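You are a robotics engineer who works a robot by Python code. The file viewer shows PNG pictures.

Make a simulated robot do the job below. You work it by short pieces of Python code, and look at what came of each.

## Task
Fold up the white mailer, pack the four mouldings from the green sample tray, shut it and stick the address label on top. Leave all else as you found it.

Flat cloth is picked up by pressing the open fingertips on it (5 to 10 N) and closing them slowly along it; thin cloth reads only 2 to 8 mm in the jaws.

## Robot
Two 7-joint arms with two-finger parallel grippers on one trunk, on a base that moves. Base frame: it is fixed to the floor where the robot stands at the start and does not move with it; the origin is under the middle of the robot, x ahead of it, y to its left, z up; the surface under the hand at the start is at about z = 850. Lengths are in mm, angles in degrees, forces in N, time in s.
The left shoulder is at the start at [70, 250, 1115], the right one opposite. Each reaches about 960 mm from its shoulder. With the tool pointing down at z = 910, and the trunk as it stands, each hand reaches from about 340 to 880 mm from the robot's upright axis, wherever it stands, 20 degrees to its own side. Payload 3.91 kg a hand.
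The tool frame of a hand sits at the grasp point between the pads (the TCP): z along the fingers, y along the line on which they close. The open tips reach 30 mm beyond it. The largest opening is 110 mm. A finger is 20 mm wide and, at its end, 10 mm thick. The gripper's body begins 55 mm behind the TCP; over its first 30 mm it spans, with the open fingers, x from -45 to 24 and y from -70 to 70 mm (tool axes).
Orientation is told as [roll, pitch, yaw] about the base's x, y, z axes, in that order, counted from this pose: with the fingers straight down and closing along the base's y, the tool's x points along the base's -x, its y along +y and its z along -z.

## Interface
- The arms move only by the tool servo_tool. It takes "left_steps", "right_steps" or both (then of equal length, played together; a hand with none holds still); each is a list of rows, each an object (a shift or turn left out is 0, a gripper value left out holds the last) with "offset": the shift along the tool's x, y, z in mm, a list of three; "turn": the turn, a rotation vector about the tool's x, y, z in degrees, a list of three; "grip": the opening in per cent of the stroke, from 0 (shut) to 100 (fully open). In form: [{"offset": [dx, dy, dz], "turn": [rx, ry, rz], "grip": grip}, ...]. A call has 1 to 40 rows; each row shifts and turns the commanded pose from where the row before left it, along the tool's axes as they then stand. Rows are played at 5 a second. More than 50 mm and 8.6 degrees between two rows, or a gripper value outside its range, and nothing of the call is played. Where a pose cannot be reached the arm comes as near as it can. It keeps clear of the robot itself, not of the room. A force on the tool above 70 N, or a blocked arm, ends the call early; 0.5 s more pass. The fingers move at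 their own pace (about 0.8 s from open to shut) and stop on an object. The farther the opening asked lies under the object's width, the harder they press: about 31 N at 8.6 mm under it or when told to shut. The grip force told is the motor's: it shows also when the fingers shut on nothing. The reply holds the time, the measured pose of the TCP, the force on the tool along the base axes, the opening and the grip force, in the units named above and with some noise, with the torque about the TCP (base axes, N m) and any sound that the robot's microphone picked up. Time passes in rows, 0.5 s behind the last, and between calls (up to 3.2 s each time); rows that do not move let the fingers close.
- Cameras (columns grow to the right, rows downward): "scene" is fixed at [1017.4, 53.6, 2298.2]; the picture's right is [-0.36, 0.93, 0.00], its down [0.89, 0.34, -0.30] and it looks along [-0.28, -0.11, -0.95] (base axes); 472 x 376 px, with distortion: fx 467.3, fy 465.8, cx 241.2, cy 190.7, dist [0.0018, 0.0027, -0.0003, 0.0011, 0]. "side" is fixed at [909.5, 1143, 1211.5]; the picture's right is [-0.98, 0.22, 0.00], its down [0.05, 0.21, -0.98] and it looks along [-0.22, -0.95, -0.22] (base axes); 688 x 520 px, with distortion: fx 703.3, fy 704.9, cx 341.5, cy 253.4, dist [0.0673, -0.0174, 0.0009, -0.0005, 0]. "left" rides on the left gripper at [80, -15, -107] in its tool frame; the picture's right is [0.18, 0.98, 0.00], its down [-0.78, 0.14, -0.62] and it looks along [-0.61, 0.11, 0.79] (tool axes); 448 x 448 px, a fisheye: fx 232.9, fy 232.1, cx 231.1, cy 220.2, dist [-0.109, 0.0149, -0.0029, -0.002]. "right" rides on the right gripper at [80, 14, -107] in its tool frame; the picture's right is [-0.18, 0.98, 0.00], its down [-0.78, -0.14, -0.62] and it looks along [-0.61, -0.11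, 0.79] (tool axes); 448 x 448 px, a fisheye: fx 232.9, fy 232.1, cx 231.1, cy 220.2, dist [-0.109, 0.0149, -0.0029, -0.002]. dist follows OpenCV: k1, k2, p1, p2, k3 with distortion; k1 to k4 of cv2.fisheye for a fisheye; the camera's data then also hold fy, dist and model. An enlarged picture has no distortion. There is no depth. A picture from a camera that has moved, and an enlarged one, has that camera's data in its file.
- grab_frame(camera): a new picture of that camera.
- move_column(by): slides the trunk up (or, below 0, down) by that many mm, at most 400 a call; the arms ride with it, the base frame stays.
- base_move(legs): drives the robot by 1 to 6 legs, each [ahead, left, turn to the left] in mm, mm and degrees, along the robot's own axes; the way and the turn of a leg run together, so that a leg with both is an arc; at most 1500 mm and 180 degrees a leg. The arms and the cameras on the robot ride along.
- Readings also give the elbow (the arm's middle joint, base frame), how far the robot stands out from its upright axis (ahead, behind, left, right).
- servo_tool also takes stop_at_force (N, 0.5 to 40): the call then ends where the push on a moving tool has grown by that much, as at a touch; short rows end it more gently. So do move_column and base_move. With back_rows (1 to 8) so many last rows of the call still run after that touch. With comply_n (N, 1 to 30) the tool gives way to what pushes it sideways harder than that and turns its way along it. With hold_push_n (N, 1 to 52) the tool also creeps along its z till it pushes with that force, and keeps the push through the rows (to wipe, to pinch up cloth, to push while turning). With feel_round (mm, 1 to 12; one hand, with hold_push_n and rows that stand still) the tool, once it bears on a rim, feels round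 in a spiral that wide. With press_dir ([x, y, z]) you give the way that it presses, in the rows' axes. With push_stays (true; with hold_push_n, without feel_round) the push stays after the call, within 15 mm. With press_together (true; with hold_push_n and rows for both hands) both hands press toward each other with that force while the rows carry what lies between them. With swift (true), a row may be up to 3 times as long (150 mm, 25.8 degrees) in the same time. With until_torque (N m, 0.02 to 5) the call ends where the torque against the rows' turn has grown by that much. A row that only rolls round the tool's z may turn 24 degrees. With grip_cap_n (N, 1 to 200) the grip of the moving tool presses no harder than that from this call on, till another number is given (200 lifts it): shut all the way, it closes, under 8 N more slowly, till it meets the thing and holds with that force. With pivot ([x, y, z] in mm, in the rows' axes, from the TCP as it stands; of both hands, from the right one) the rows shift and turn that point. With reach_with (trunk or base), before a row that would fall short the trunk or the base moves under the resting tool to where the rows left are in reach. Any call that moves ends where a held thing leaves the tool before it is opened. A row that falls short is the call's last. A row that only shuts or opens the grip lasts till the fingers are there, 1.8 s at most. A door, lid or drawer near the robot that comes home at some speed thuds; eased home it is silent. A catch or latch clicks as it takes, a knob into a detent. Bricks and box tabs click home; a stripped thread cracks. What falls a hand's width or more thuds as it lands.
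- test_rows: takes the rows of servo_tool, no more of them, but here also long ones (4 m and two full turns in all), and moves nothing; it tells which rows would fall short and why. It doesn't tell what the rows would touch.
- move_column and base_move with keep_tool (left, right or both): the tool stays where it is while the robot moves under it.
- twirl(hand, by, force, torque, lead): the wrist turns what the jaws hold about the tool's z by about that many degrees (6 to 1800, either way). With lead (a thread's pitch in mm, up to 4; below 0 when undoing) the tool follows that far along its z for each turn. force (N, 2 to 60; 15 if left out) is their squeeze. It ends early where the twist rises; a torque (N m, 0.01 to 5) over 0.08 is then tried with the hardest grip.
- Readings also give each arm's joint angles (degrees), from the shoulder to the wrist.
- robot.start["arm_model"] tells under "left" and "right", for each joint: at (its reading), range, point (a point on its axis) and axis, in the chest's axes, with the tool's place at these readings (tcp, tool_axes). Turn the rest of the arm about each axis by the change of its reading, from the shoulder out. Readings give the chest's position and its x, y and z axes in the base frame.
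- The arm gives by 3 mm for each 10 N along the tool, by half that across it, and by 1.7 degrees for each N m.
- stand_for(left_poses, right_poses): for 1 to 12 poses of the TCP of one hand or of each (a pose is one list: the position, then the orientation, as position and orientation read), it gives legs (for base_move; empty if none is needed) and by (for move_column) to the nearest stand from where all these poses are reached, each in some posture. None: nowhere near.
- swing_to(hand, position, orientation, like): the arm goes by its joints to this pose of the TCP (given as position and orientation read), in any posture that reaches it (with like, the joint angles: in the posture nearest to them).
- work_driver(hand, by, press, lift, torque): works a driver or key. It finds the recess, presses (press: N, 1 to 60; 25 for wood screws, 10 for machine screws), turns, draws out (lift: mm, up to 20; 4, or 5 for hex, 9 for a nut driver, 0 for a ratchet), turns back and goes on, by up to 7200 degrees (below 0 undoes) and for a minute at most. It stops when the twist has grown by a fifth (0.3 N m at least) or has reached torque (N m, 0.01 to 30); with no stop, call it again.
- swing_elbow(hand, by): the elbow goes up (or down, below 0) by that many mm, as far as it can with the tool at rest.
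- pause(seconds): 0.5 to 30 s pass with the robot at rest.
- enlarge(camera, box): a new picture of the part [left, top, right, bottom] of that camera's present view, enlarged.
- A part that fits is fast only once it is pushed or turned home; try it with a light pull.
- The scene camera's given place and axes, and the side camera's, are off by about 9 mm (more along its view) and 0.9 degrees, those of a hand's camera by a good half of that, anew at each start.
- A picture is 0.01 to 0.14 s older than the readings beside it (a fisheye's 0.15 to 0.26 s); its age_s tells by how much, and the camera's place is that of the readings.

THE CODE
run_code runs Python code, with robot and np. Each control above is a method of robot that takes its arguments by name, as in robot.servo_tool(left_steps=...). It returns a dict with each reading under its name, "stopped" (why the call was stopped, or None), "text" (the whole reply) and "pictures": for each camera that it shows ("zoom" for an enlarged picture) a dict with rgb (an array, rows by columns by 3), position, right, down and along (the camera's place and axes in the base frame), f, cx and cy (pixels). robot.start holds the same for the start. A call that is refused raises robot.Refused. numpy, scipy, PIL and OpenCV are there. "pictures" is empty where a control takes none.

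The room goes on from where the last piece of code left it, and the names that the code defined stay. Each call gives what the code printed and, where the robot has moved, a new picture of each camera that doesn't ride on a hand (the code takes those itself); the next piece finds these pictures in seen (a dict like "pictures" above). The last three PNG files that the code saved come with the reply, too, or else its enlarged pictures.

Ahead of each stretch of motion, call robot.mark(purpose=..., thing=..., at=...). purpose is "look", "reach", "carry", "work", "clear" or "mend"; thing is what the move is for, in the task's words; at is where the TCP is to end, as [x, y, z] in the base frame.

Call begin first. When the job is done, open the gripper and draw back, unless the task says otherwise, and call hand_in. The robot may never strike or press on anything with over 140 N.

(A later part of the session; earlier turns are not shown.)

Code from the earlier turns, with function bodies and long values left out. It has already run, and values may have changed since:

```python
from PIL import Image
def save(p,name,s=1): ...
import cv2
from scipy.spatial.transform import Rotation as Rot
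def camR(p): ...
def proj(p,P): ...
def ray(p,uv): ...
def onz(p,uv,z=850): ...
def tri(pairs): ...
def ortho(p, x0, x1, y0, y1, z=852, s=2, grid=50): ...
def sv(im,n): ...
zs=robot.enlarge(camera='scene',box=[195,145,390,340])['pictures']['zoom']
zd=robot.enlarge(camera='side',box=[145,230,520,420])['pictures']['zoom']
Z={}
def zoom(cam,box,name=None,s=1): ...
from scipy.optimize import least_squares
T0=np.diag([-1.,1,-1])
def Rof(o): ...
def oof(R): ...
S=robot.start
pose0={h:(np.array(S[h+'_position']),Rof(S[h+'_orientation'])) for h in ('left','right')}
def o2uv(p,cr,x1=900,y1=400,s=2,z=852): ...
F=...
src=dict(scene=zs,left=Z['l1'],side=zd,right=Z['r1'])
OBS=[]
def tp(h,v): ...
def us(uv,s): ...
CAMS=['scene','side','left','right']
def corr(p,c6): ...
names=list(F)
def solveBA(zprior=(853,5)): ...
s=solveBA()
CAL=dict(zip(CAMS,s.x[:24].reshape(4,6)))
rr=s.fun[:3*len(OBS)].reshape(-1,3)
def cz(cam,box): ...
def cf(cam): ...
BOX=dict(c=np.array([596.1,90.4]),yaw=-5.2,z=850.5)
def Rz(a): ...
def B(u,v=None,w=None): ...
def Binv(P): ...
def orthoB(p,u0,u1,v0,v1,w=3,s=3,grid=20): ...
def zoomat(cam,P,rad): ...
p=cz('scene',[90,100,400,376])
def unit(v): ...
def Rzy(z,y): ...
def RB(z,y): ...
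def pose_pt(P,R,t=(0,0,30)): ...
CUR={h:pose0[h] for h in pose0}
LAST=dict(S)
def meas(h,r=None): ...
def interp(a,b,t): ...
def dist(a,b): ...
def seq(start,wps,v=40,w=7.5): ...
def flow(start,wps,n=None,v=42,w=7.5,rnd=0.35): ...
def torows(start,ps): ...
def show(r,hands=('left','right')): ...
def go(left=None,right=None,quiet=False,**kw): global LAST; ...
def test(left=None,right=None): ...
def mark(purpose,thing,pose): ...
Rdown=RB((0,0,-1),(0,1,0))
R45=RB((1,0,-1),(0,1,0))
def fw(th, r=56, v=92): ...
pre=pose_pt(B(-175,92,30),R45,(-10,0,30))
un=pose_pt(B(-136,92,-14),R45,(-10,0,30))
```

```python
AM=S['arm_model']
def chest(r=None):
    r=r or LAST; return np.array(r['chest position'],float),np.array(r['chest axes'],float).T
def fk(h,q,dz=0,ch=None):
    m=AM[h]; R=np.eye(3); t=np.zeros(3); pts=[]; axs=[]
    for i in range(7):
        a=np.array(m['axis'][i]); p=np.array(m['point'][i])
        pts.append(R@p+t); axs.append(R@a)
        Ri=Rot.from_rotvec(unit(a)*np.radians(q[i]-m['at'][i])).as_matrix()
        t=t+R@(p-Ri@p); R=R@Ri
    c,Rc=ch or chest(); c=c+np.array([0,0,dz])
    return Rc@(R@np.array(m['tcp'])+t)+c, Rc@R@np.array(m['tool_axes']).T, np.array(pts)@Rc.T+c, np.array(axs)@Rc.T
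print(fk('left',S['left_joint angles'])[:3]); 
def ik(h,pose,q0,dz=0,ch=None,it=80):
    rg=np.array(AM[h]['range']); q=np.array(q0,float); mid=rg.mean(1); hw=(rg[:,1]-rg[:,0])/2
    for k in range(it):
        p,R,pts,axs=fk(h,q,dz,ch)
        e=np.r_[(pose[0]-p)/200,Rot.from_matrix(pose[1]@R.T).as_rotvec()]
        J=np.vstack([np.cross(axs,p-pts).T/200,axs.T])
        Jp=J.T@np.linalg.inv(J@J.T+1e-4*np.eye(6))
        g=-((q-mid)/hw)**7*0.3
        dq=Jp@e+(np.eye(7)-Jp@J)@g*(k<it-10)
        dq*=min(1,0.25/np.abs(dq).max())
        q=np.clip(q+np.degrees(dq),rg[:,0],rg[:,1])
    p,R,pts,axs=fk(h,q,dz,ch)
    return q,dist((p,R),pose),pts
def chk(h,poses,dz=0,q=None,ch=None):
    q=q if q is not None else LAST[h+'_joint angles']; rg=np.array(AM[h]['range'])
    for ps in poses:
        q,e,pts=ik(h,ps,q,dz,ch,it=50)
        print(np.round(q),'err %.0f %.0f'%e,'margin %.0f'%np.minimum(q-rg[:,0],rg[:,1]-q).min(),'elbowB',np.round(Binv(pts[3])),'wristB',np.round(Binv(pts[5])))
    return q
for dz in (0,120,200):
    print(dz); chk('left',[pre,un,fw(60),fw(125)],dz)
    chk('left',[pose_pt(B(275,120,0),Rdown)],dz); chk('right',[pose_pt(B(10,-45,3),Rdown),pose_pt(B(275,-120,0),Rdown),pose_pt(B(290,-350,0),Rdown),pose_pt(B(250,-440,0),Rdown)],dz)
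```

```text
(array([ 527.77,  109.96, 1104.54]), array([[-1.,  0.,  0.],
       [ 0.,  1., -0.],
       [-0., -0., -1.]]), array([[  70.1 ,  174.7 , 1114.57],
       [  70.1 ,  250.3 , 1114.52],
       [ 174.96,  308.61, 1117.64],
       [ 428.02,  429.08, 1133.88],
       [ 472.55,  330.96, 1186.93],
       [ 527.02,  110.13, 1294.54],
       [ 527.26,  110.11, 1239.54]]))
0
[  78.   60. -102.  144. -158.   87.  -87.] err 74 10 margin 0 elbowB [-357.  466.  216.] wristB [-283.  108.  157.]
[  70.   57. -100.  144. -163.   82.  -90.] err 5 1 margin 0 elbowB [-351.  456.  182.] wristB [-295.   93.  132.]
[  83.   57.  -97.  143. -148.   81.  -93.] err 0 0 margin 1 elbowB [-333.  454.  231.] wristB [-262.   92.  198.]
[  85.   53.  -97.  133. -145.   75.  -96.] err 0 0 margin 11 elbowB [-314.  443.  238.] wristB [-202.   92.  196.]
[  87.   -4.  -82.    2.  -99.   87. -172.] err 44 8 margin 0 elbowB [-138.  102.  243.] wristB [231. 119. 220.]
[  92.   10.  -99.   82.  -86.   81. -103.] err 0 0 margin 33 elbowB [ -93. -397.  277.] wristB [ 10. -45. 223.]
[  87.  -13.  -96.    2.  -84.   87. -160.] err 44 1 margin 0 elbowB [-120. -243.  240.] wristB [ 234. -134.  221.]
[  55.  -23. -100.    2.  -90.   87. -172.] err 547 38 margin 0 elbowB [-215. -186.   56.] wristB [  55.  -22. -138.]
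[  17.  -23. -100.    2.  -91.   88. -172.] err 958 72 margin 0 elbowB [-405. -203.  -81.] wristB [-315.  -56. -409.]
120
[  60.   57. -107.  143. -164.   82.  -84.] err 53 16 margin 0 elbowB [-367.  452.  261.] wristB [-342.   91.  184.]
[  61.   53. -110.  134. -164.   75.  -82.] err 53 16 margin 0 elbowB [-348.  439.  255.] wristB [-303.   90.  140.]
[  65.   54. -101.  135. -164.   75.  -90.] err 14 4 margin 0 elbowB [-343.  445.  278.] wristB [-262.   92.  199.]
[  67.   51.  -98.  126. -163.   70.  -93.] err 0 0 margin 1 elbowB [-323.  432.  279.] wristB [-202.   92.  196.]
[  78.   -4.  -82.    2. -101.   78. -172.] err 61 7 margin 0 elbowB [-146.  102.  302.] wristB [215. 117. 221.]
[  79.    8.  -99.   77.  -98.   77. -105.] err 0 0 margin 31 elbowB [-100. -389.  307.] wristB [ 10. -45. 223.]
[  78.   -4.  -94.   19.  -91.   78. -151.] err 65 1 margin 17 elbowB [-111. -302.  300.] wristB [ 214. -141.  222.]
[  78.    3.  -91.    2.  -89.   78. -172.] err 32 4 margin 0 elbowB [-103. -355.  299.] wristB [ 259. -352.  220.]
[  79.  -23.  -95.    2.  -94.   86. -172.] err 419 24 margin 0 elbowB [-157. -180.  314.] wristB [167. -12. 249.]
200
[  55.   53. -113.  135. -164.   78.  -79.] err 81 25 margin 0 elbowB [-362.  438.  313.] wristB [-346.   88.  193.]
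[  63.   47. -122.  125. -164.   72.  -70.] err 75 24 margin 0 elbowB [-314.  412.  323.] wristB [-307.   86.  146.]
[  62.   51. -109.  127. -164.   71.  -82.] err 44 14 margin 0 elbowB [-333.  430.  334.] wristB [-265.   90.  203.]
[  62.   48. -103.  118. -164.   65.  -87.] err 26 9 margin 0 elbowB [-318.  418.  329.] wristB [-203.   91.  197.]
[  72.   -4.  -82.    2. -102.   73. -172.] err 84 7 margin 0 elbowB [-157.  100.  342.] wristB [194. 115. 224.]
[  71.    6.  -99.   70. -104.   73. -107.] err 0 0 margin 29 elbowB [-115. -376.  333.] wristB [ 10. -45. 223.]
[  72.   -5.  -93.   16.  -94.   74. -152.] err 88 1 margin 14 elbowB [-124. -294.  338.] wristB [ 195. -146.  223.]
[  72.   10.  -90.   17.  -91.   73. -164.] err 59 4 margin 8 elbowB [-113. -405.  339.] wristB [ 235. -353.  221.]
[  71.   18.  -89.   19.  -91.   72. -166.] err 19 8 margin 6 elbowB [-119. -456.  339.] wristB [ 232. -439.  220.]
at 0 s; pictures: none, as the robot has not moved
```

```python
pre=pose_pt(B(-165,85,5),R45,(-10,0,30)); un=pose_pt(B(-138,85,-12),R45,(-10,0,30))
via=pose_pt(B(-170,-90,130),RB((0.5,0,-1),(0,1,0)))
hold=pose_pt(B(0,55,3),Rdown); hold_up=pose_pt(B(0,55,9),Rdown)
chk('right',[via,pre,un,fw(30,v=80),fw(60,v=40),fw(90,v=0),fw(125,v=-10)])
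chk('left',[hold])
test(right=[(via,0),(pre,0),(un,0),(fw(30,v=80),0),(fw(60,v=40),0),(fw(90,v=0),0),(fw(125,v=-10),0)],left=[(hold_up,55)]*7)
p=zoomat('scene',B(-130,80,0),120); sv(orthoB(p,-200,-60,-60,220,w=0,s=4),'a.png')
sv(orthoB(corr(Z['l1'],CAL['left']),-200,-60,-60,220,w=0,s=4),'b.png')
```

```text
[ 120.   11. -103.  128.  -94.   81.  -59.] err 0 0 margin 16 elbowB [-144. -413.  458.] wristB [-268.  -90.  327.]
[  97.  -20. -111.  103. -123.   95.  -47.] err 0 0 margin 3 elbowB [-142. -198.  305.] wristB [-328.   85.  153.]
[  95.  -18. -112.  100. -126.   94.  -50.] err 0 0 margin 5 elbowB [-134. -210.  287.] wristB [-301.   85.  136.]
[ 101.  -16. -110.  101. -121.   91.  -52.] err 0 0 margin 7 elbowB [-134. -223.  331.] wristB [-283.   80.  178.]
[ 106.  -11. -111.  107. -119.   88.  -52.] err 0 0 margin 12 elbowB [-127. -261.  367.] wristB [-262.   40.  198.]
[ 108.   -4. -113.  111. -121.   85.  -53.] err 0 0 margin 19 elbowB [-118. -306.  380.] wristB [-234.    0.  206.]
[ 106.   -1. -114.  109. -124.   84.  -57.] err 0 0 margin 22 elbowB [-109. -327.  363.] wristB [-202.  -10.  196.]
[  91.   34.  -98.   97.  -90.   83. -123.] err 0 0 margin 32 elbowB [-217.  351.  270.] wristB [  0.  55. 223.]
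every row is in reach
at 0 s; pictures: scene, side, a.png, b.png
```

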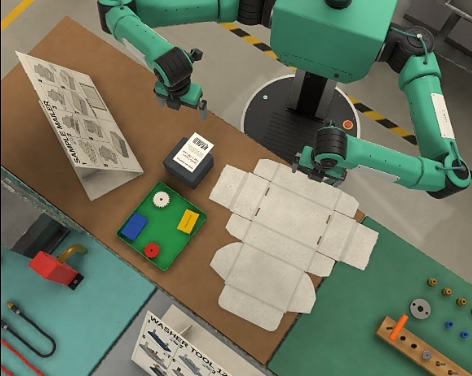

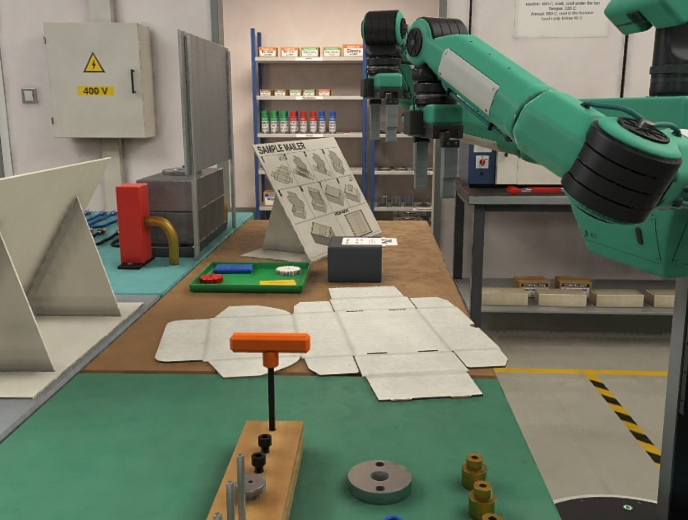

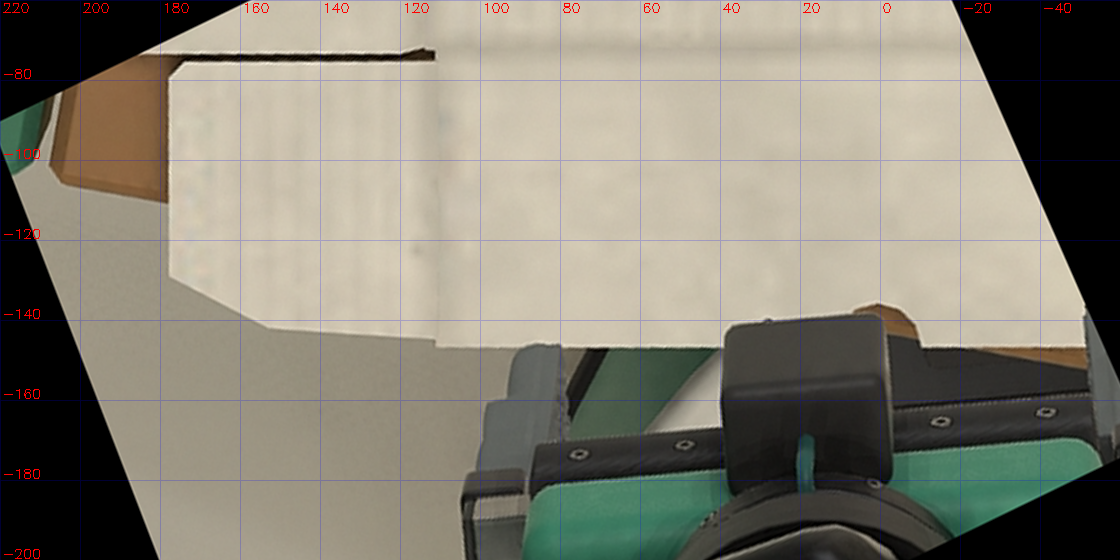

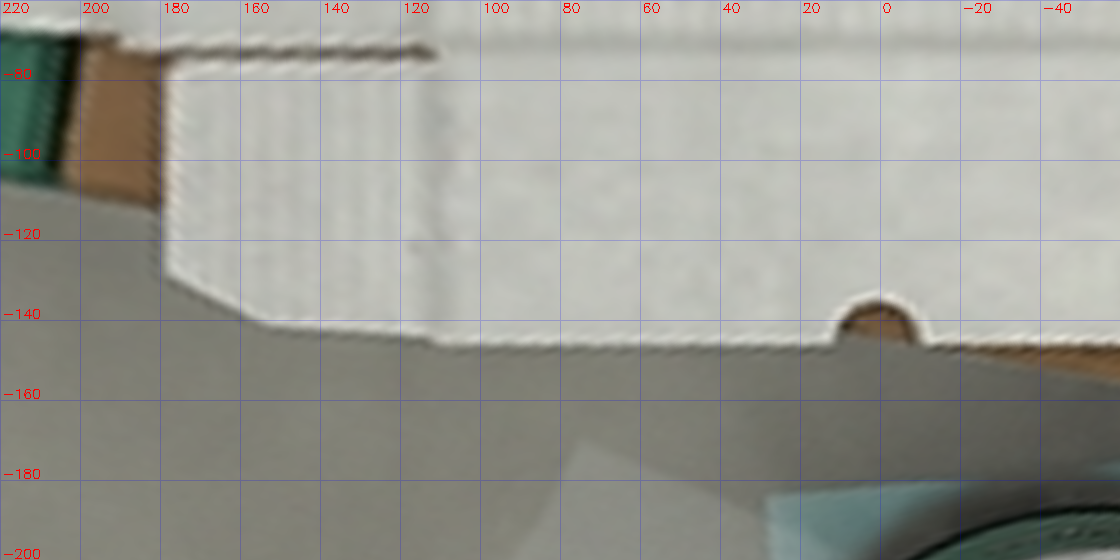

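```python
pre=pose_pt(B(-168,88,8),R45,(-10,0,30)); un=pose_pt(B(-146,90,-16),R45,(-10,0,30))
mark('reach','white mailer: floor and front wall',un)
rr=flow(CUR['right'],[(via,0),(pre,0),(un,0)])
ll=flow(CUR['left'],[(pose_pt(B(0,55,80),Rdown),55),(pose_pt(B(0,55,6),Rdown),55)],n=len(rr))
r=go(left=ll,right=rr)
mark('work','hold down the mailer floor',hold)
r=go(left=[(CUR['left'],None)]*4,hold_push_n=20,push_stays=True)
print(r['text'])
save(zoomat('side',B(-60,60,40),170),'a.png',1.5)
```

```text
t 4.7 stopped: None
left tcp [599.  146.4 886.5] ori [-0.1, -0.1, -5.0] tipB [-2.13 55.98  6.  ] F [0.2, -0.7, 0.5] T [0.01, 0.0, 0.01] gap 60.9 gf 0.1
   j [85.5, 35.2, -88.9, 97.8, -94.1, 88.9, -122.4] elbow [408.1, 465.9, 1087.0]
right tcp [431.1 197.  849. ] ori [-0.3, -45.3, -5.2] tipB [-152.66   91.05  -22.6 ] F [0.6, -0.9, -0.5] T [0.0, -0.03, -0.02] gap 0.0 gf 21.1
   j [96.0, -20.4, -113.0, 100.1, -124.7, 93.5, -48.2] elbow [437.3, -92.2, 1141.3]
  >> left joints allow a turn about the tool's z of: [40.0, -290.0]
  >> right joints allow a turn about the tool's z of: [250.0, -120.0]
t 5.9 stopped: None
left tcp [600.9 145.4 882.2] ori [0.0, -0.3, -5.0] tipB [-0.05 55.21  1.7 ] F [-2.8, 1.6, 22.2] T [0.09, 0.15, 0.06] gap 61.0 gf 0.1
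   j [85.1, 35.0, -89.0, 97.3, -94.6, 88.5, -122.7] elbow [411.1, 462.1, 1085.9]
  >> left joints allow a turn about the tool's z of: [40.0, -300.0]
time: 5.9
left_position: [600.9, 145.4, 882.2]
left_orientation: [0.0, -0.3, -5.0]
left_contact_force: [-2.8, 1.6, 22.2]
left_mean force: [-1.11, 1.15, 14.21]
left_still pressing with: 20
left_wrist_torque: [0.09, 0.15, 0.06]
left_finger_gap: 61.0
left_gripper_force: 0.1
left_joint angles: [85.1, 35.0, -89.0, 97.3, -94.6, 88.5, -122.7]
left_elbow: [411.1, 462.1, 1085.9]
right_position: [430.7, 196.9, 849.3]
right_orientation: [-0.3, -45.3, -5.2]
right_contact_force: [-0.2, 0.4, -0.3]
right_mean force: [-0.23, 0.01, -0.15]
right_wrist_torque: [-0.02, 0.0, 0.0]
right_finger_gap: 0.0
right_gripper_force: 21.9
right_joint angles: [95.9, -20.3, -113.1, 99.9, -124.7, 93.3, -48.4]
right_elbow: [437.6, -92.6, 1142.7]
left joints allow a turn about the tool's z of: [40.0, -300.0]
trunk travel left (down, up): [-550.0, 390.0]
robot x, y, heading: [2.6, 4.2, 0.1]
stands out: [652.0, 290.0, 535.0, 325.0]
chest position: [1.6, 1.5, 1113.1]
chest axes: [[1.0, 0.0001, -0.0018], [-0.0001, 1.0, -0.0013], [0.0018, 0.0013, 1.0]]
at 6 s; pictures: scene, side, a.png
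```

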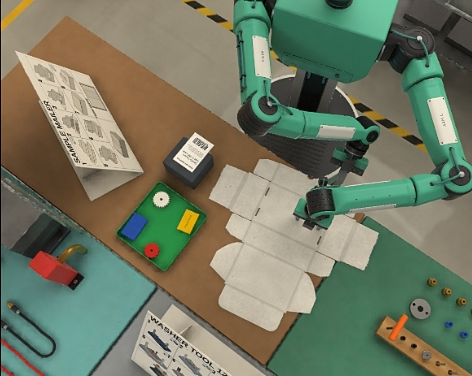

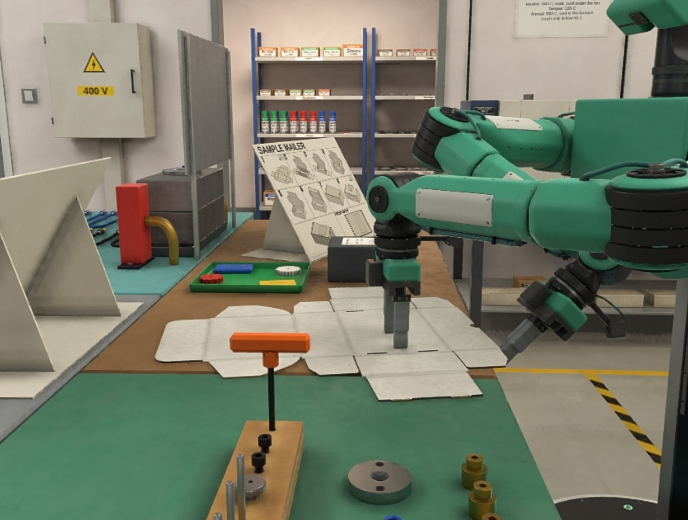

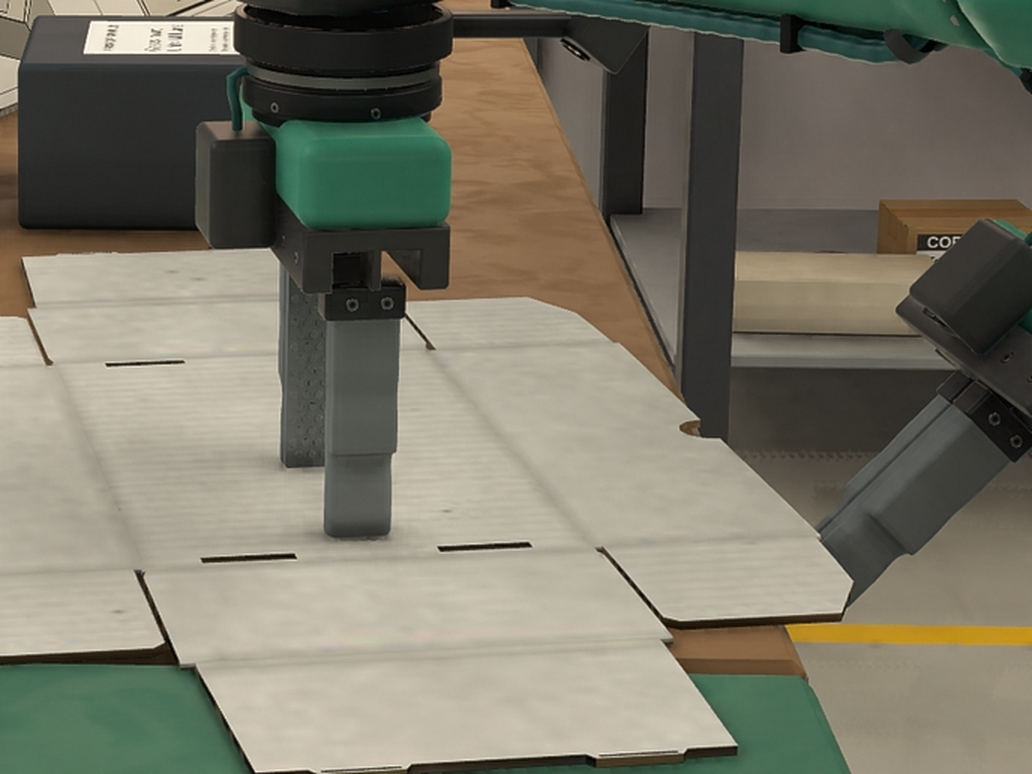

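```python
BOX['z']=849.8
def Rp(a): return RB((np.sin(np.radians(a)),0,-np.cos(np.radians(a))),(0,1,0))
def fw(th,r=56,v=92,a=45):
    t=np.radians(th); return pose_pt(B(-71.5-r*np.cos(t),v,1.5+r*np.sin(t)),Rp(a),(-10,0,30))
w=[(pose_pt(B(-136,90,-14),R45,(-10,0,30)),0,12),(fw(0,63,90),0,10),(fw(15,61,88),0),(fw(30,59,80),0),(fw(45,57,65,47),0),(fw(60,56,45,50),0),(fw(75,56,22,53),0),(fw(90,56,2,56),0),(fw(103,56,-10,58),0),(fw(115,56,-15,60),0),(fw(122,56,-15,61),0)]
ps=seq(CUR['right'],w,v=16)
mark('work','fold up the front wall',ps[-1][0])
r=go(right=ps+[ps[-1]]*3); print(r['right_mean force'],r['left_contact_force'])
save(zoomat('side',B(-60,60,40),170),'a.png',1.5)
```

```text
t 10.4 stopped: None
right tcp [522.   81.7 907. ] ori [0.2, -61.5, -5.0] tipB [-46.64 -15.18  42.89] F [-3.3, 3.0, 3.7] T [0.08, -0.01, 0.05] gap 0.0 gf 21.6
   j [105.3, -5.7, -120.1, 112.7, -137.8, 94.1, -46.6] elbow [455.2, -192.5, 1210.8]
  >> right joints allow a turn about the tool's z of: [240.0, -90.0]
[-3.3, 3.77, 3.47] [0.1, -2.0, 19.1]
at 10 s; pictures: scene, side, a.png
```

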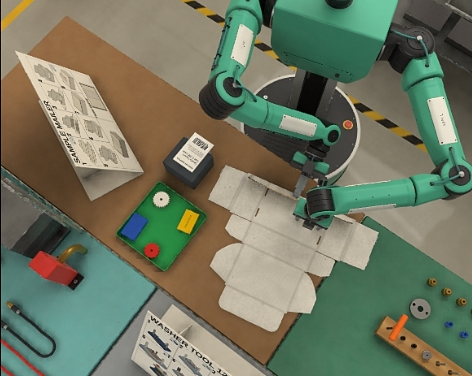

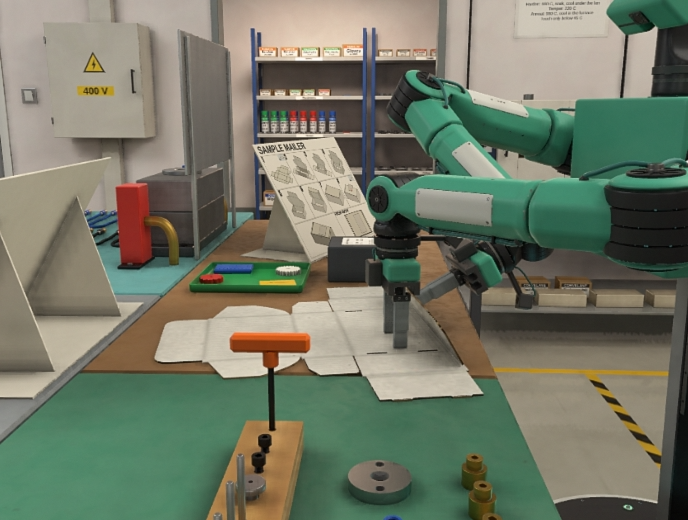

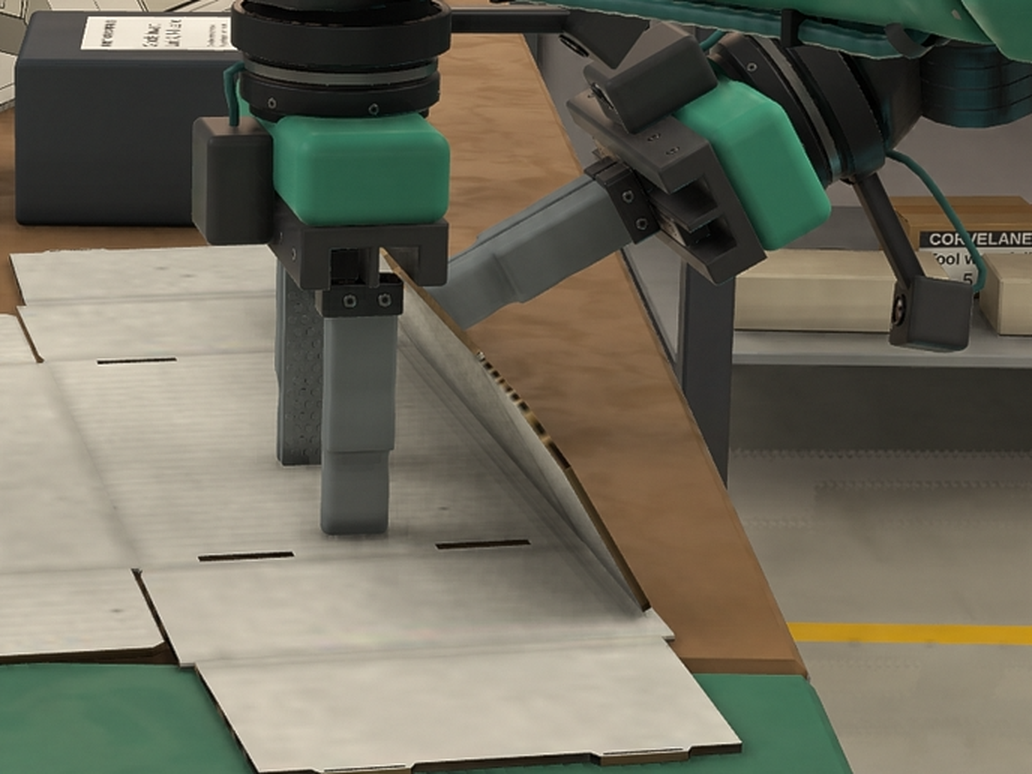

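```python
def Tm(R=np.eye(3),t=(0,0,0)):
    M=np.eye(4); M[:3,:3]=R; M[:3,3]=t; return M
def Rx(a): return Rot.from_euler('x',a,degrees=True).as_matrix()
def Ry(a): return Rot.from_euler('y',a,degrees=True).as_matrix()
def hinge(p,axis,a):
    R=Rot.from_rotvec(np.radians(a)*np.array(axis,float)).as_matrix(); p=np.array(p,float); return Tm(R,p-R@p)
ANG=dict(F=0,R=0,eFL=0,eFR=0,eRL=0,eRR=0,oL=0,oR=0,iL=0,iR=0,lid=0,dL=0,dR=0,tuck=0)
def panels(A=None,hw=1.5):
    A={**ANG,**(A or {})}; P={}
    def add(n,M,pts): P[n]=np.array([(M@np.array([u,v,hw,1]))[:3] for u,v in pts])
    I=np.eye(4); add('base',I,[(-71.5,-113),(71.5,-113),(71.5,113),(-71.5,113)])
    MF=hinge((-71.5,0,hw),(0,1,0),A['F']); MR=hinge((71.5,0,hw),(0,-1,0),A['R'])
    add('F',MF,[(-71.5,-110.5),(-145.5,-110.5),(-145.5,110.5),(-71.5,110.5)])
    add('R',MR,[(71.5,-110.5),(146.5,-110.5),(146.5,110.5),(71.5,110.5)])
    ML=MR@hinge((146.5,0,hw),(0,-1,0),A['lid']); add('lid',ML,[(146.5,-102.5),(285.5,-102.5),(285.5,102.5),(146.5,102.5)])
    add('tuck',ML@hinge((285.5,0,hw),(0,-1,0),A['tuck']),[(285.5,-98),(337,-98),(349,-91),(354.5,-77),(354.5,77),(349,91),(337,98),(285.5,98)])
    for sN,s in (('L',1),('R',-1)):
        for n,M,k in (('eF',MF,-1),('eR',MR,1)):
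            add(n+sN,M@hinge((0,s*110.5,hw),(s,0,0),A[n+sN]),[(k*74.5,s*110.5),(k*74.5,s*173),(k*79,s*177),(k*128,s*177),(k*141,s*153),(k*144,s*110.5)])
        Mo=hinge((0,s*113,hw),(s,0,0),A['o'+sN]); add('o'+sN,Mo,[(-72.5,s*113),(-72.5,s*189),(72.5,s*189),(72.5,s*113)])
        Mi=Mo@hinge((0,s*189,hw),(s,0,0),A['i'+sN]/2)@hinge((0,s*195,hw),(s,0,0),A['i'+sN]/2)
        add('i'+sN,Mi,[(-69,s*195),(-65.5,s*268),(65.5,s*268),(69,s*195)])
        add('d'+sN,ML@hinge((0,s*102.5,hw),(s,0,0),A['d'+sN]),[(150,s*102.5),(153,s*118),(165,s*136),(183,s*152),(208,s*168),(256,s*168),(280,s*102.5)])
    return P
def overlay(p,A=None,s=1.5,only=None,col=(255,0,0)):
    im=np.array(Image.fromarray(p['rgb']).resize((int(p['rgb'].shape[1]*s),int(p['rgb'].shape[0]*s)),Image.LANCZOS))
    for n,pts in panels(A).items():
        if only and n not in only: continue
        Q=np.vstack([np.linspace(pts[i],pts[(i+1)%len(pts)],8) for i in range(len(pts))])
        uv=(proj(p,B(Q))+.5)*s-.5
        if np.abs(uv).max()<2e4: cv2.polylines(im,[np.round(uv*8).astype(np.int32)],True,col,1,cv2.LINE_AA,3)
    return im
def fit(obs,free,A=None):
    """obs: (pic,uv,scale,panel,corner index)"""
    A={**ANG,**(A or {})}; keep=dict(BOX)
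    def res(x):
        a=dict(A); BOX.update(c=keep['c'].copy(),yaw=keep['yaw'])
        for k,val in zip(free,x):
            if k=='x': BOX['c'][0]=val
            elif k=='y': BOX['c'][1]=val
            elif k=='yaw': BOX['yaw']=val
            else: a[k]=val
        P=panels(a); return np.concatenate([np.cross(B(P[n][i])-p['position'],ray(p,us(uv,s))) for p,uv,s,n,i in obs])
    x0=[keep['c'][0] if k=='x' else keep['c'][1] if k=='y' else keep['yaw'] if k=='yaw' else A[k] for k in free]
    o=least_squares(res,x0); BOX.update(keep)
    print(dict(zip(free,np.round(o.x,1))),'res',np.linalg.norm(o.fun.reshape(-1,3),axis=1)); return dict(zip(free,o.x))
ps=seq(CUR['right'],[(fw(105,56,-15,59),0),(fw(88,56,-18,56),0),(fw(70,56,-25,53),0)],v=14)
mark('clear','front wall',ps[-1][0])
r=go(right=ps+[ps[-1]]*2); print(r['right_mean force'],r['left_contact_force'])
p1=zoomat('side',B(-60,60,40),170); sv(overlay(p1,dict(F=90)),'a.png')
p2=zoomat('scene',B(0,0,40),300); sv(overlay(p2,dict(F=90),2.5),'b.png')
```

```text
t 12.7 stopped: None
right tcp [473.4  77.4 914.6] ori [-0.3, -53.3, -4.8] tipB [-96.96 -24.06  46.87] F [-1.3, -1.4, -1.6] T [-0.01, -0.01, 0.02] gap 0.0 gf 21.3
   j [105.5, -4.3, -114.7, 118.1, -129.8, 95.2, -46.7] elbow [454.6, -203.2, 1211.5]
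  >> right joints allow a turn about the tool's z of: [240.0, -120.0]
[-0.79, 0.07, -0.15] [-0.9, -0.4, 19.8]
at 13 s; pictures: scene, side, a.png, b.png
```

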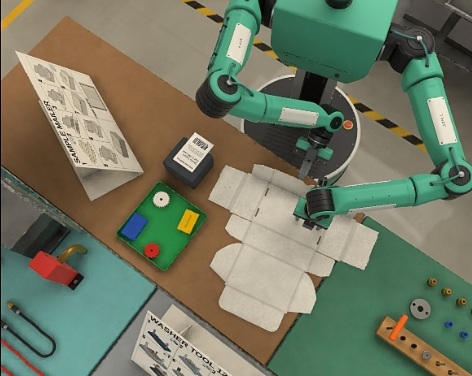

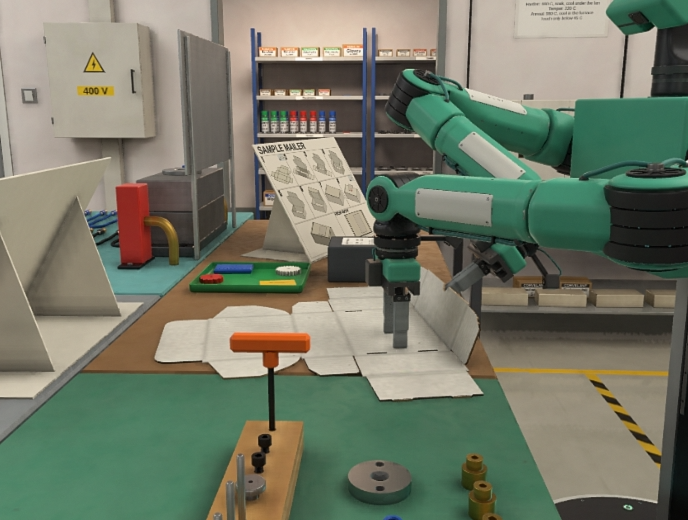

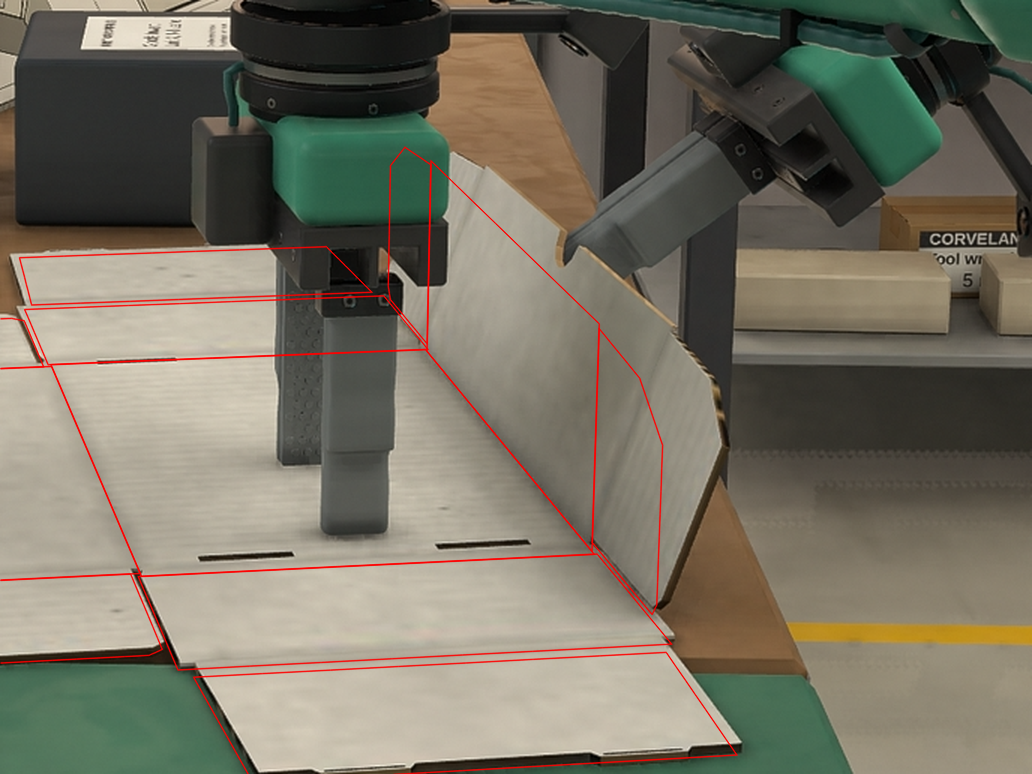

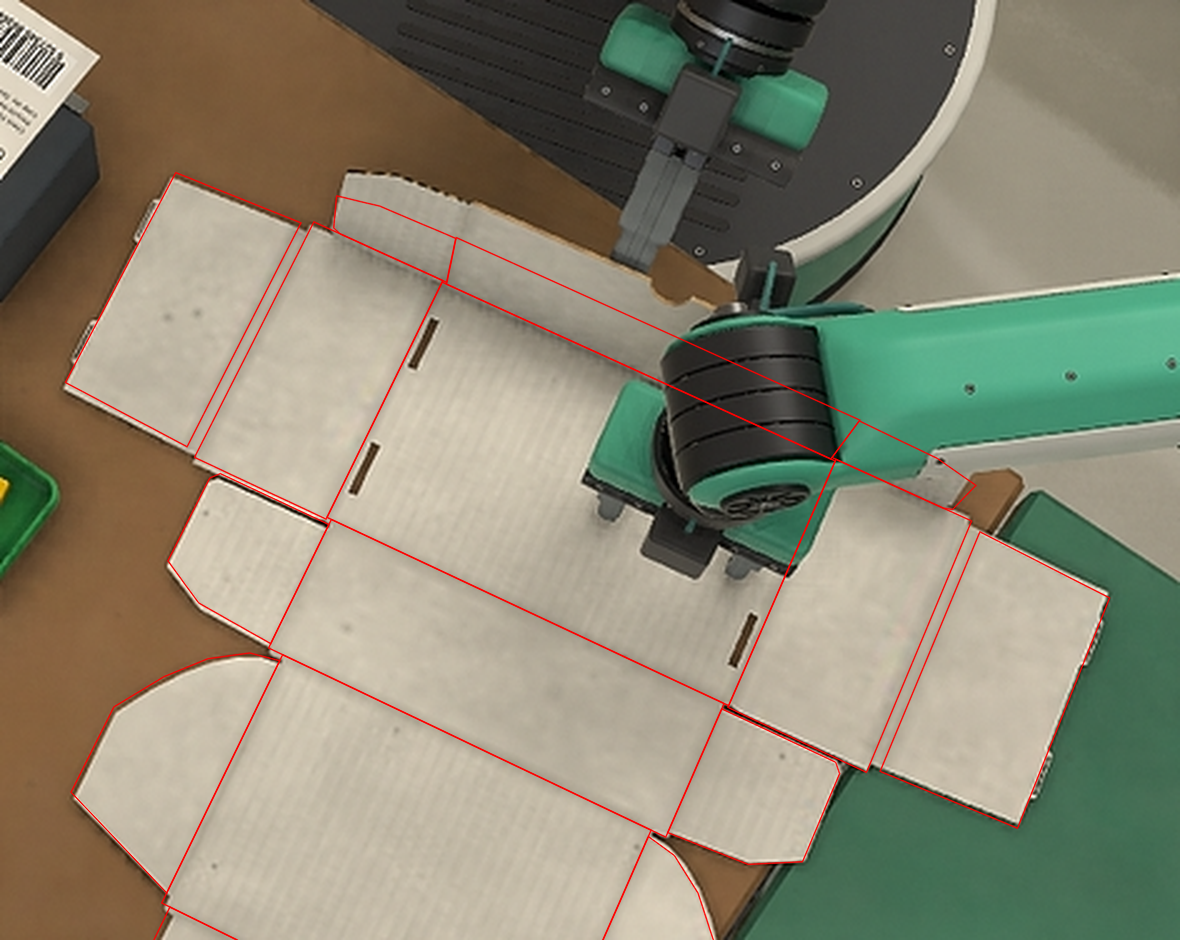

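```python
fit([(p1,(678,337),1.5,'F',2),(p1,(486,168),1.5,'F',1),(p2,(470,202),2.5,'F',1),(p2,(174,175),2.5,'iR',1),(p2,(63,387),2.5,'iR',2),(p2,(1109,597),2.5,'iL',1),(p2,(1018,827),2.5,'iL',2)],['F','x','y','yaw'],dict(F=70))
save(zoomat('side',B(-90,-25,55),45),'a.png',1.2)
save(cf('right'),'b.png',2)
save(cf('left'),'c.png',2)
```

```text
{'F': np.float64(70.7), 'x': np.float64(597.2), 'y': np.float64(90.4), 'yaw': np.float64(-4.8)} res [1.98 1.14 1.27 1.09 0.15 0.48 0.14]
at 13 s; pictures: a.png, b.png, c.png
```

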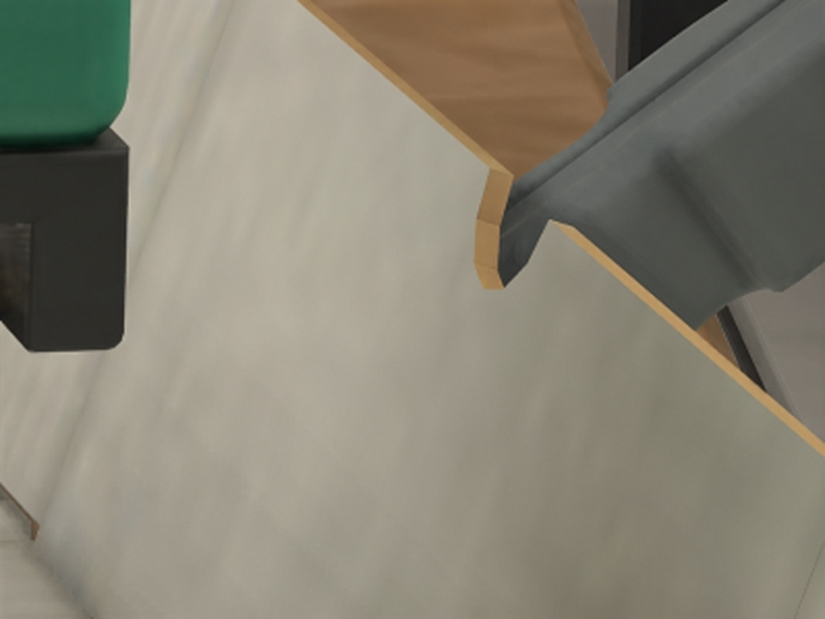

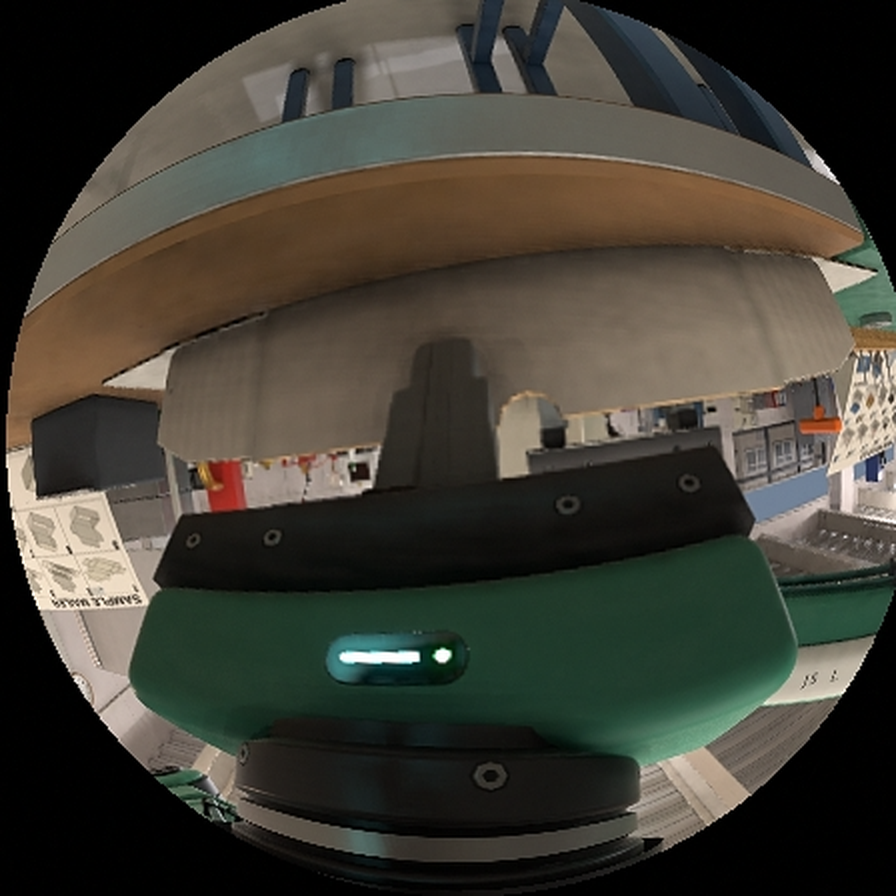

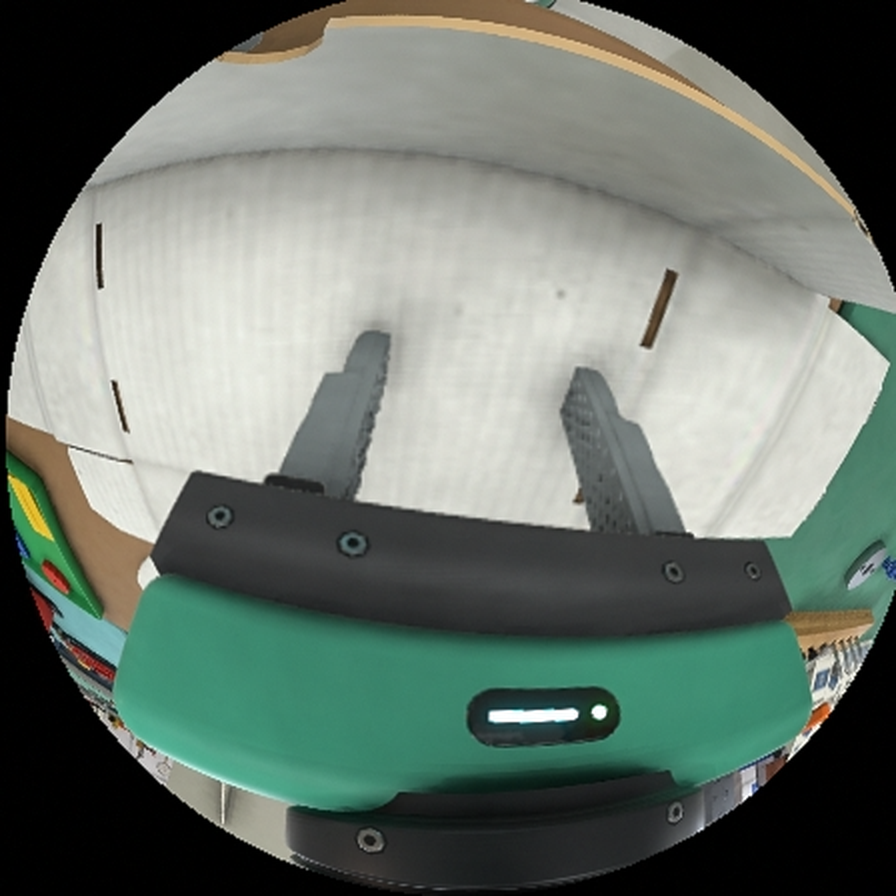

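```python
BOX.update(c=np.array([596.9,90.4]),yaw=-4.8)
ps=seq(CUR['right'],[(fw(50,56,-28,52),0)],v=12)
mark('clear','front wall',ps[-1][0])
r=go(right=ps+[ps[-1]]*2); print(r['right_mean force'],r['left_contact_force'])
p1=zoomat('side',B(-60,60,40),170); sv(overlay(p1,dict(F=65)),'a.png')
```

```text
t 13.6 stopped: None
right tcp [456.3  75.  904.5] ori [0.2, -52.4, -4.7] tipB [-115.05  -26.96   36.4 ] F [-0.4, 0.2, 0.3] T [-0.02, 0.01, 0.03] gap 0.0 gf 21.1
   j [104.6, -4.7, -115.0, 120.2, -130.0, 96.0, -44.7] elbow [453.0, -201.5, 1205.8]
  >> right joints allow a turn about the tool's z of: [240.0, -120.0]
[-0.52, -0.14, -0.1] [-1.1, -0.5, 19.9]
at 14 s; pictures: scene, side, a.png
```

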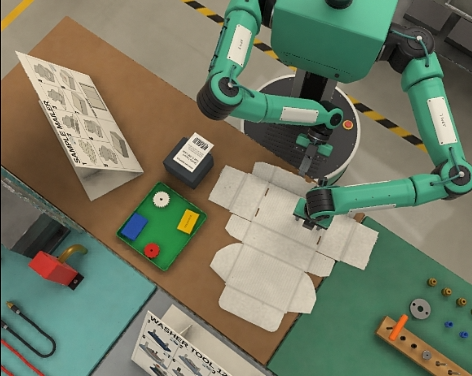

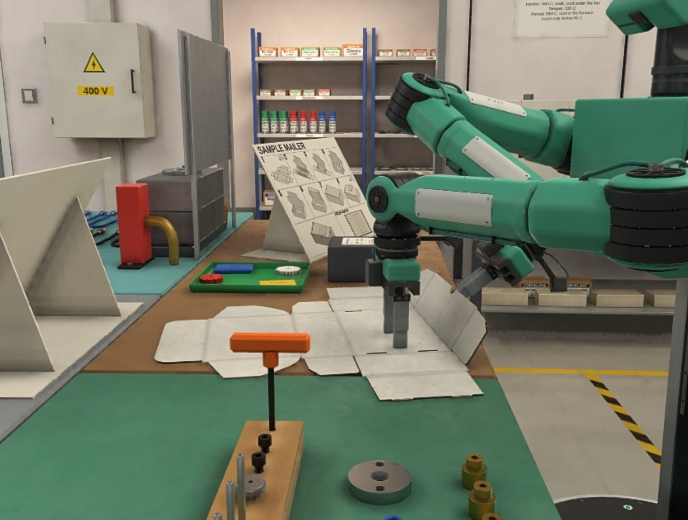

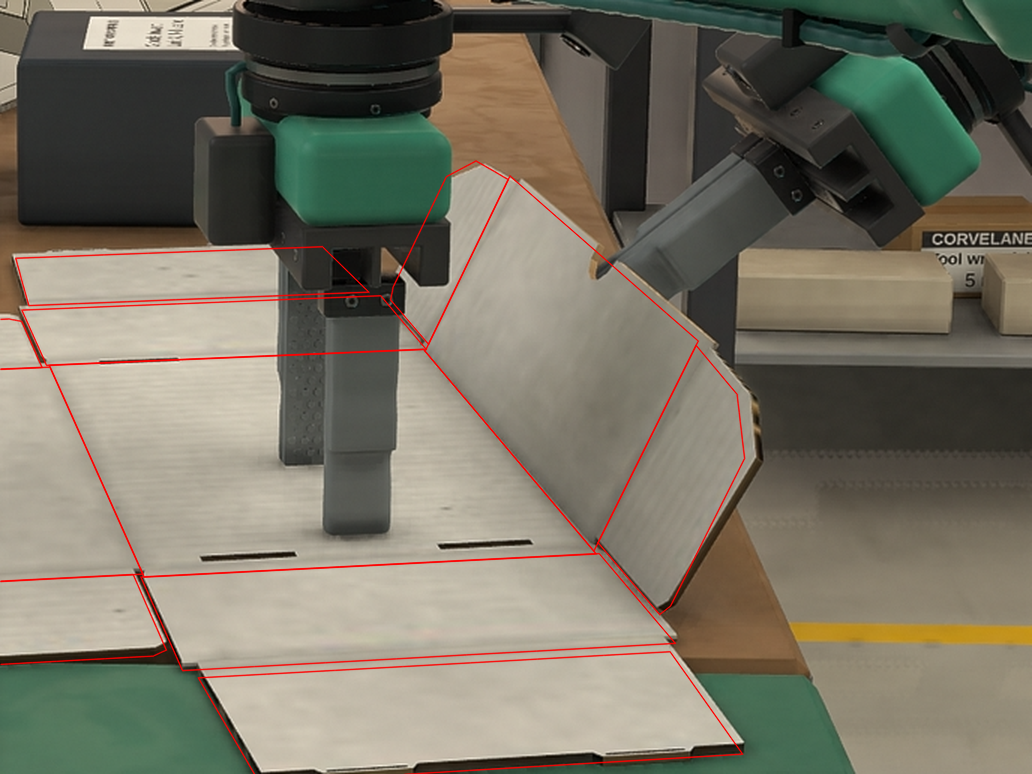

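```python
def fw2(th,r=54,v=-25,a=60):
    t=np.radians(th); d=np.array([-np.cos(t),0,np.sin(t)]); n=np.array([-np.sin(t),0,-np.cos(t)])
    R=Rp(a); xb=Rz(BOX['yaw']).T@R[:,0]
    return pose_pt(B(np.array([-71.5,v,1.5])+r*d+n*(1.5+10*abs(xb@n))),R)
Rdown=RB((0,0,-1),(0,1,0))
mark('reach','hold down the mailer floor',pose_pt(B(28,55,3),Rdown))
CUR['left']=meas('left')
up=(CUR['left'][0]+[0,0,12],CUR['left'][1])
r=go(left=seq(CUR['left'],[(up,None),(pose_pt(B(16,55,16),Rdown),None),(pose_pt(B(28,55,11),Rdown),None),(pose_pt(B(28,55,5),Rdown),None)],v=20))
```

```text
t 14.9 stopped: None
left tcp [627.1 142.1 882.8] ori [-0.1, -0.1, -5.0] tipB [25.82 53.99  3.  ] F [-7.7, 1.8, 18.8] T [0.1, 0.2, 0.1] gap 60.5 gf 0.0
   j [85.0, 32.4, -88.8, 91.2, -94.3, 88.6, -126.2] elbow [415.6, 448.6, 1082.1]
  >> left joints allow a turn about the tool's z of: [40.0, -300.0]
at 15 s; pictures: scene, side
```

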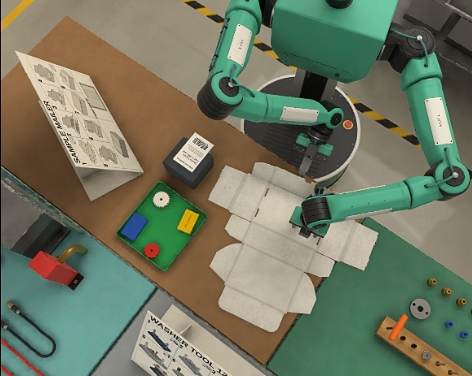

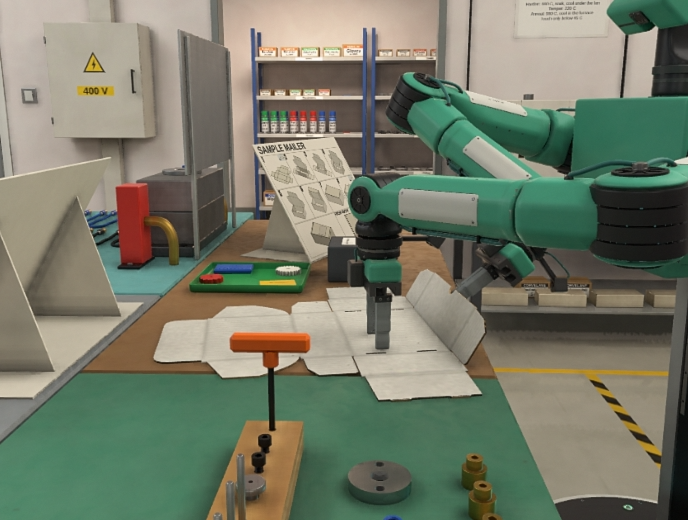

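```python
def cmd_est(h,r=None):
    r=r or LAST; p,R=meas(h,r); F=np.array(r[h+'_contact_force'],float)
    f=R.T@F; return (p-R@(f*np.array([.15,.15,.3])),R)
p2=zoomat('scene',B(0,0,40),300); sv(overlay(p2,dict(F=61),2.5),'b.png')
```

```text
at 15 s; pictures: b.png
```

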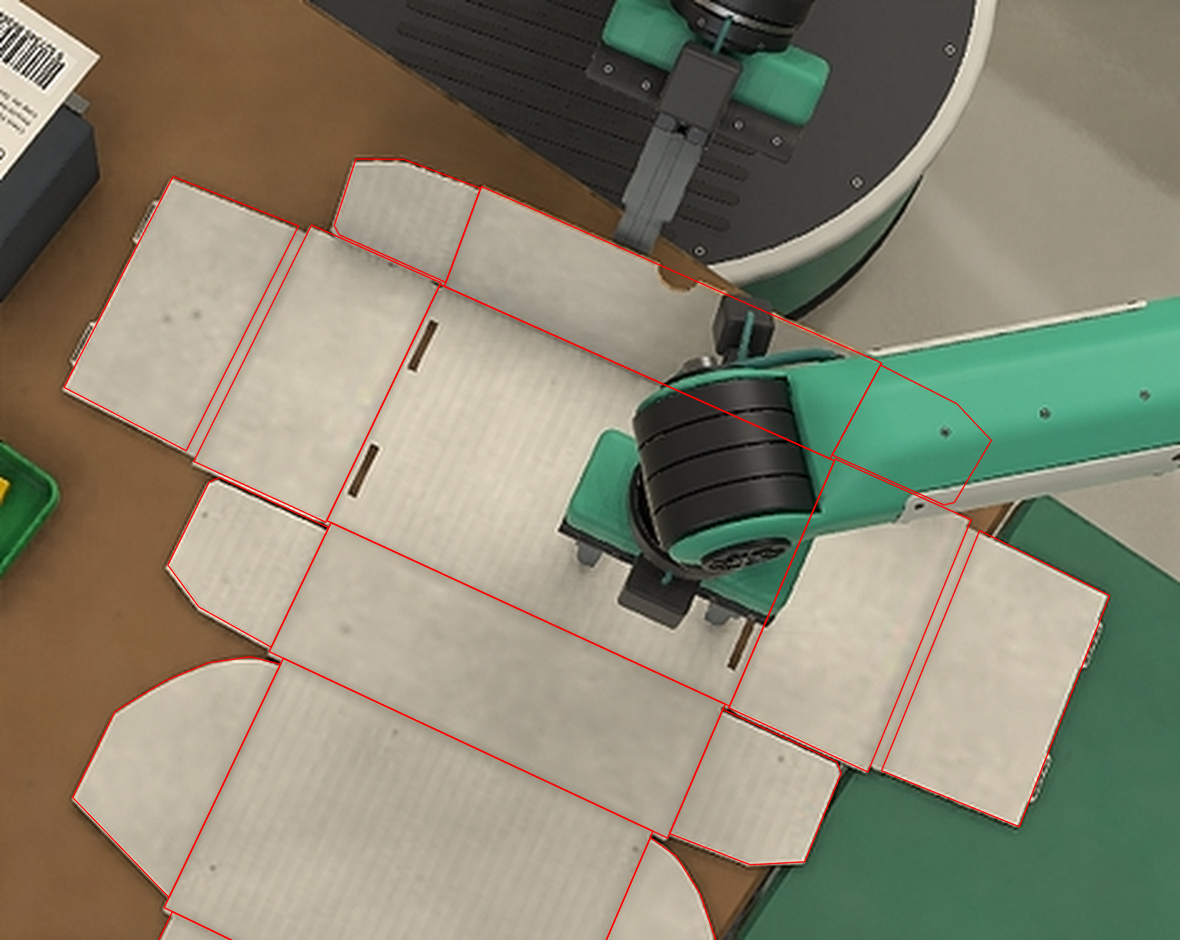

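```python
BOX.update(c=np.array([597.5,90.3]),yaw=-4.8)
w=[(fw2(th,r,-28,a),0) for th,r,a in [(62,50,53),(80,51,56),(98,53,59),(116,55,60),(132,57,60),(147,59,60),(160,60,60)]]
ps=seq(CUR['right'],w,v=11)
mark('work','crease the front wall',ps[-1][0])
r=go(right=ps+[ps[-1]]*3); print(r['right_mean force'],r['left_contact_force'])
p1=zoomat('side',B(-60,60,40),170); sv(overlay(p1,dict(F=160)),'a.png')
```

```text
t 18.1 stopped: None
right tcp [546.2  67.9 901.6] ori [0.3, -60.3, -4.9] tipB [-23.19 -26.5   36.94] F [-12.8, -2.4, 14.4] T [-0.03, -0.03, -0.07] gap 0.0 gf 21.5
   j [105.3, -2.8, -121.7, 111.1, -139.1, 89.4, -48.6] elbow [454.8, -213.9, 1211.9]
  >> right joints allow a turn about the tool's z of: [250.0, -100.0]
[-13.37, -1.61, 16.36] [1.1, 2.1, 17.1]
at 18 s; pictures: scene, side, a.png
```

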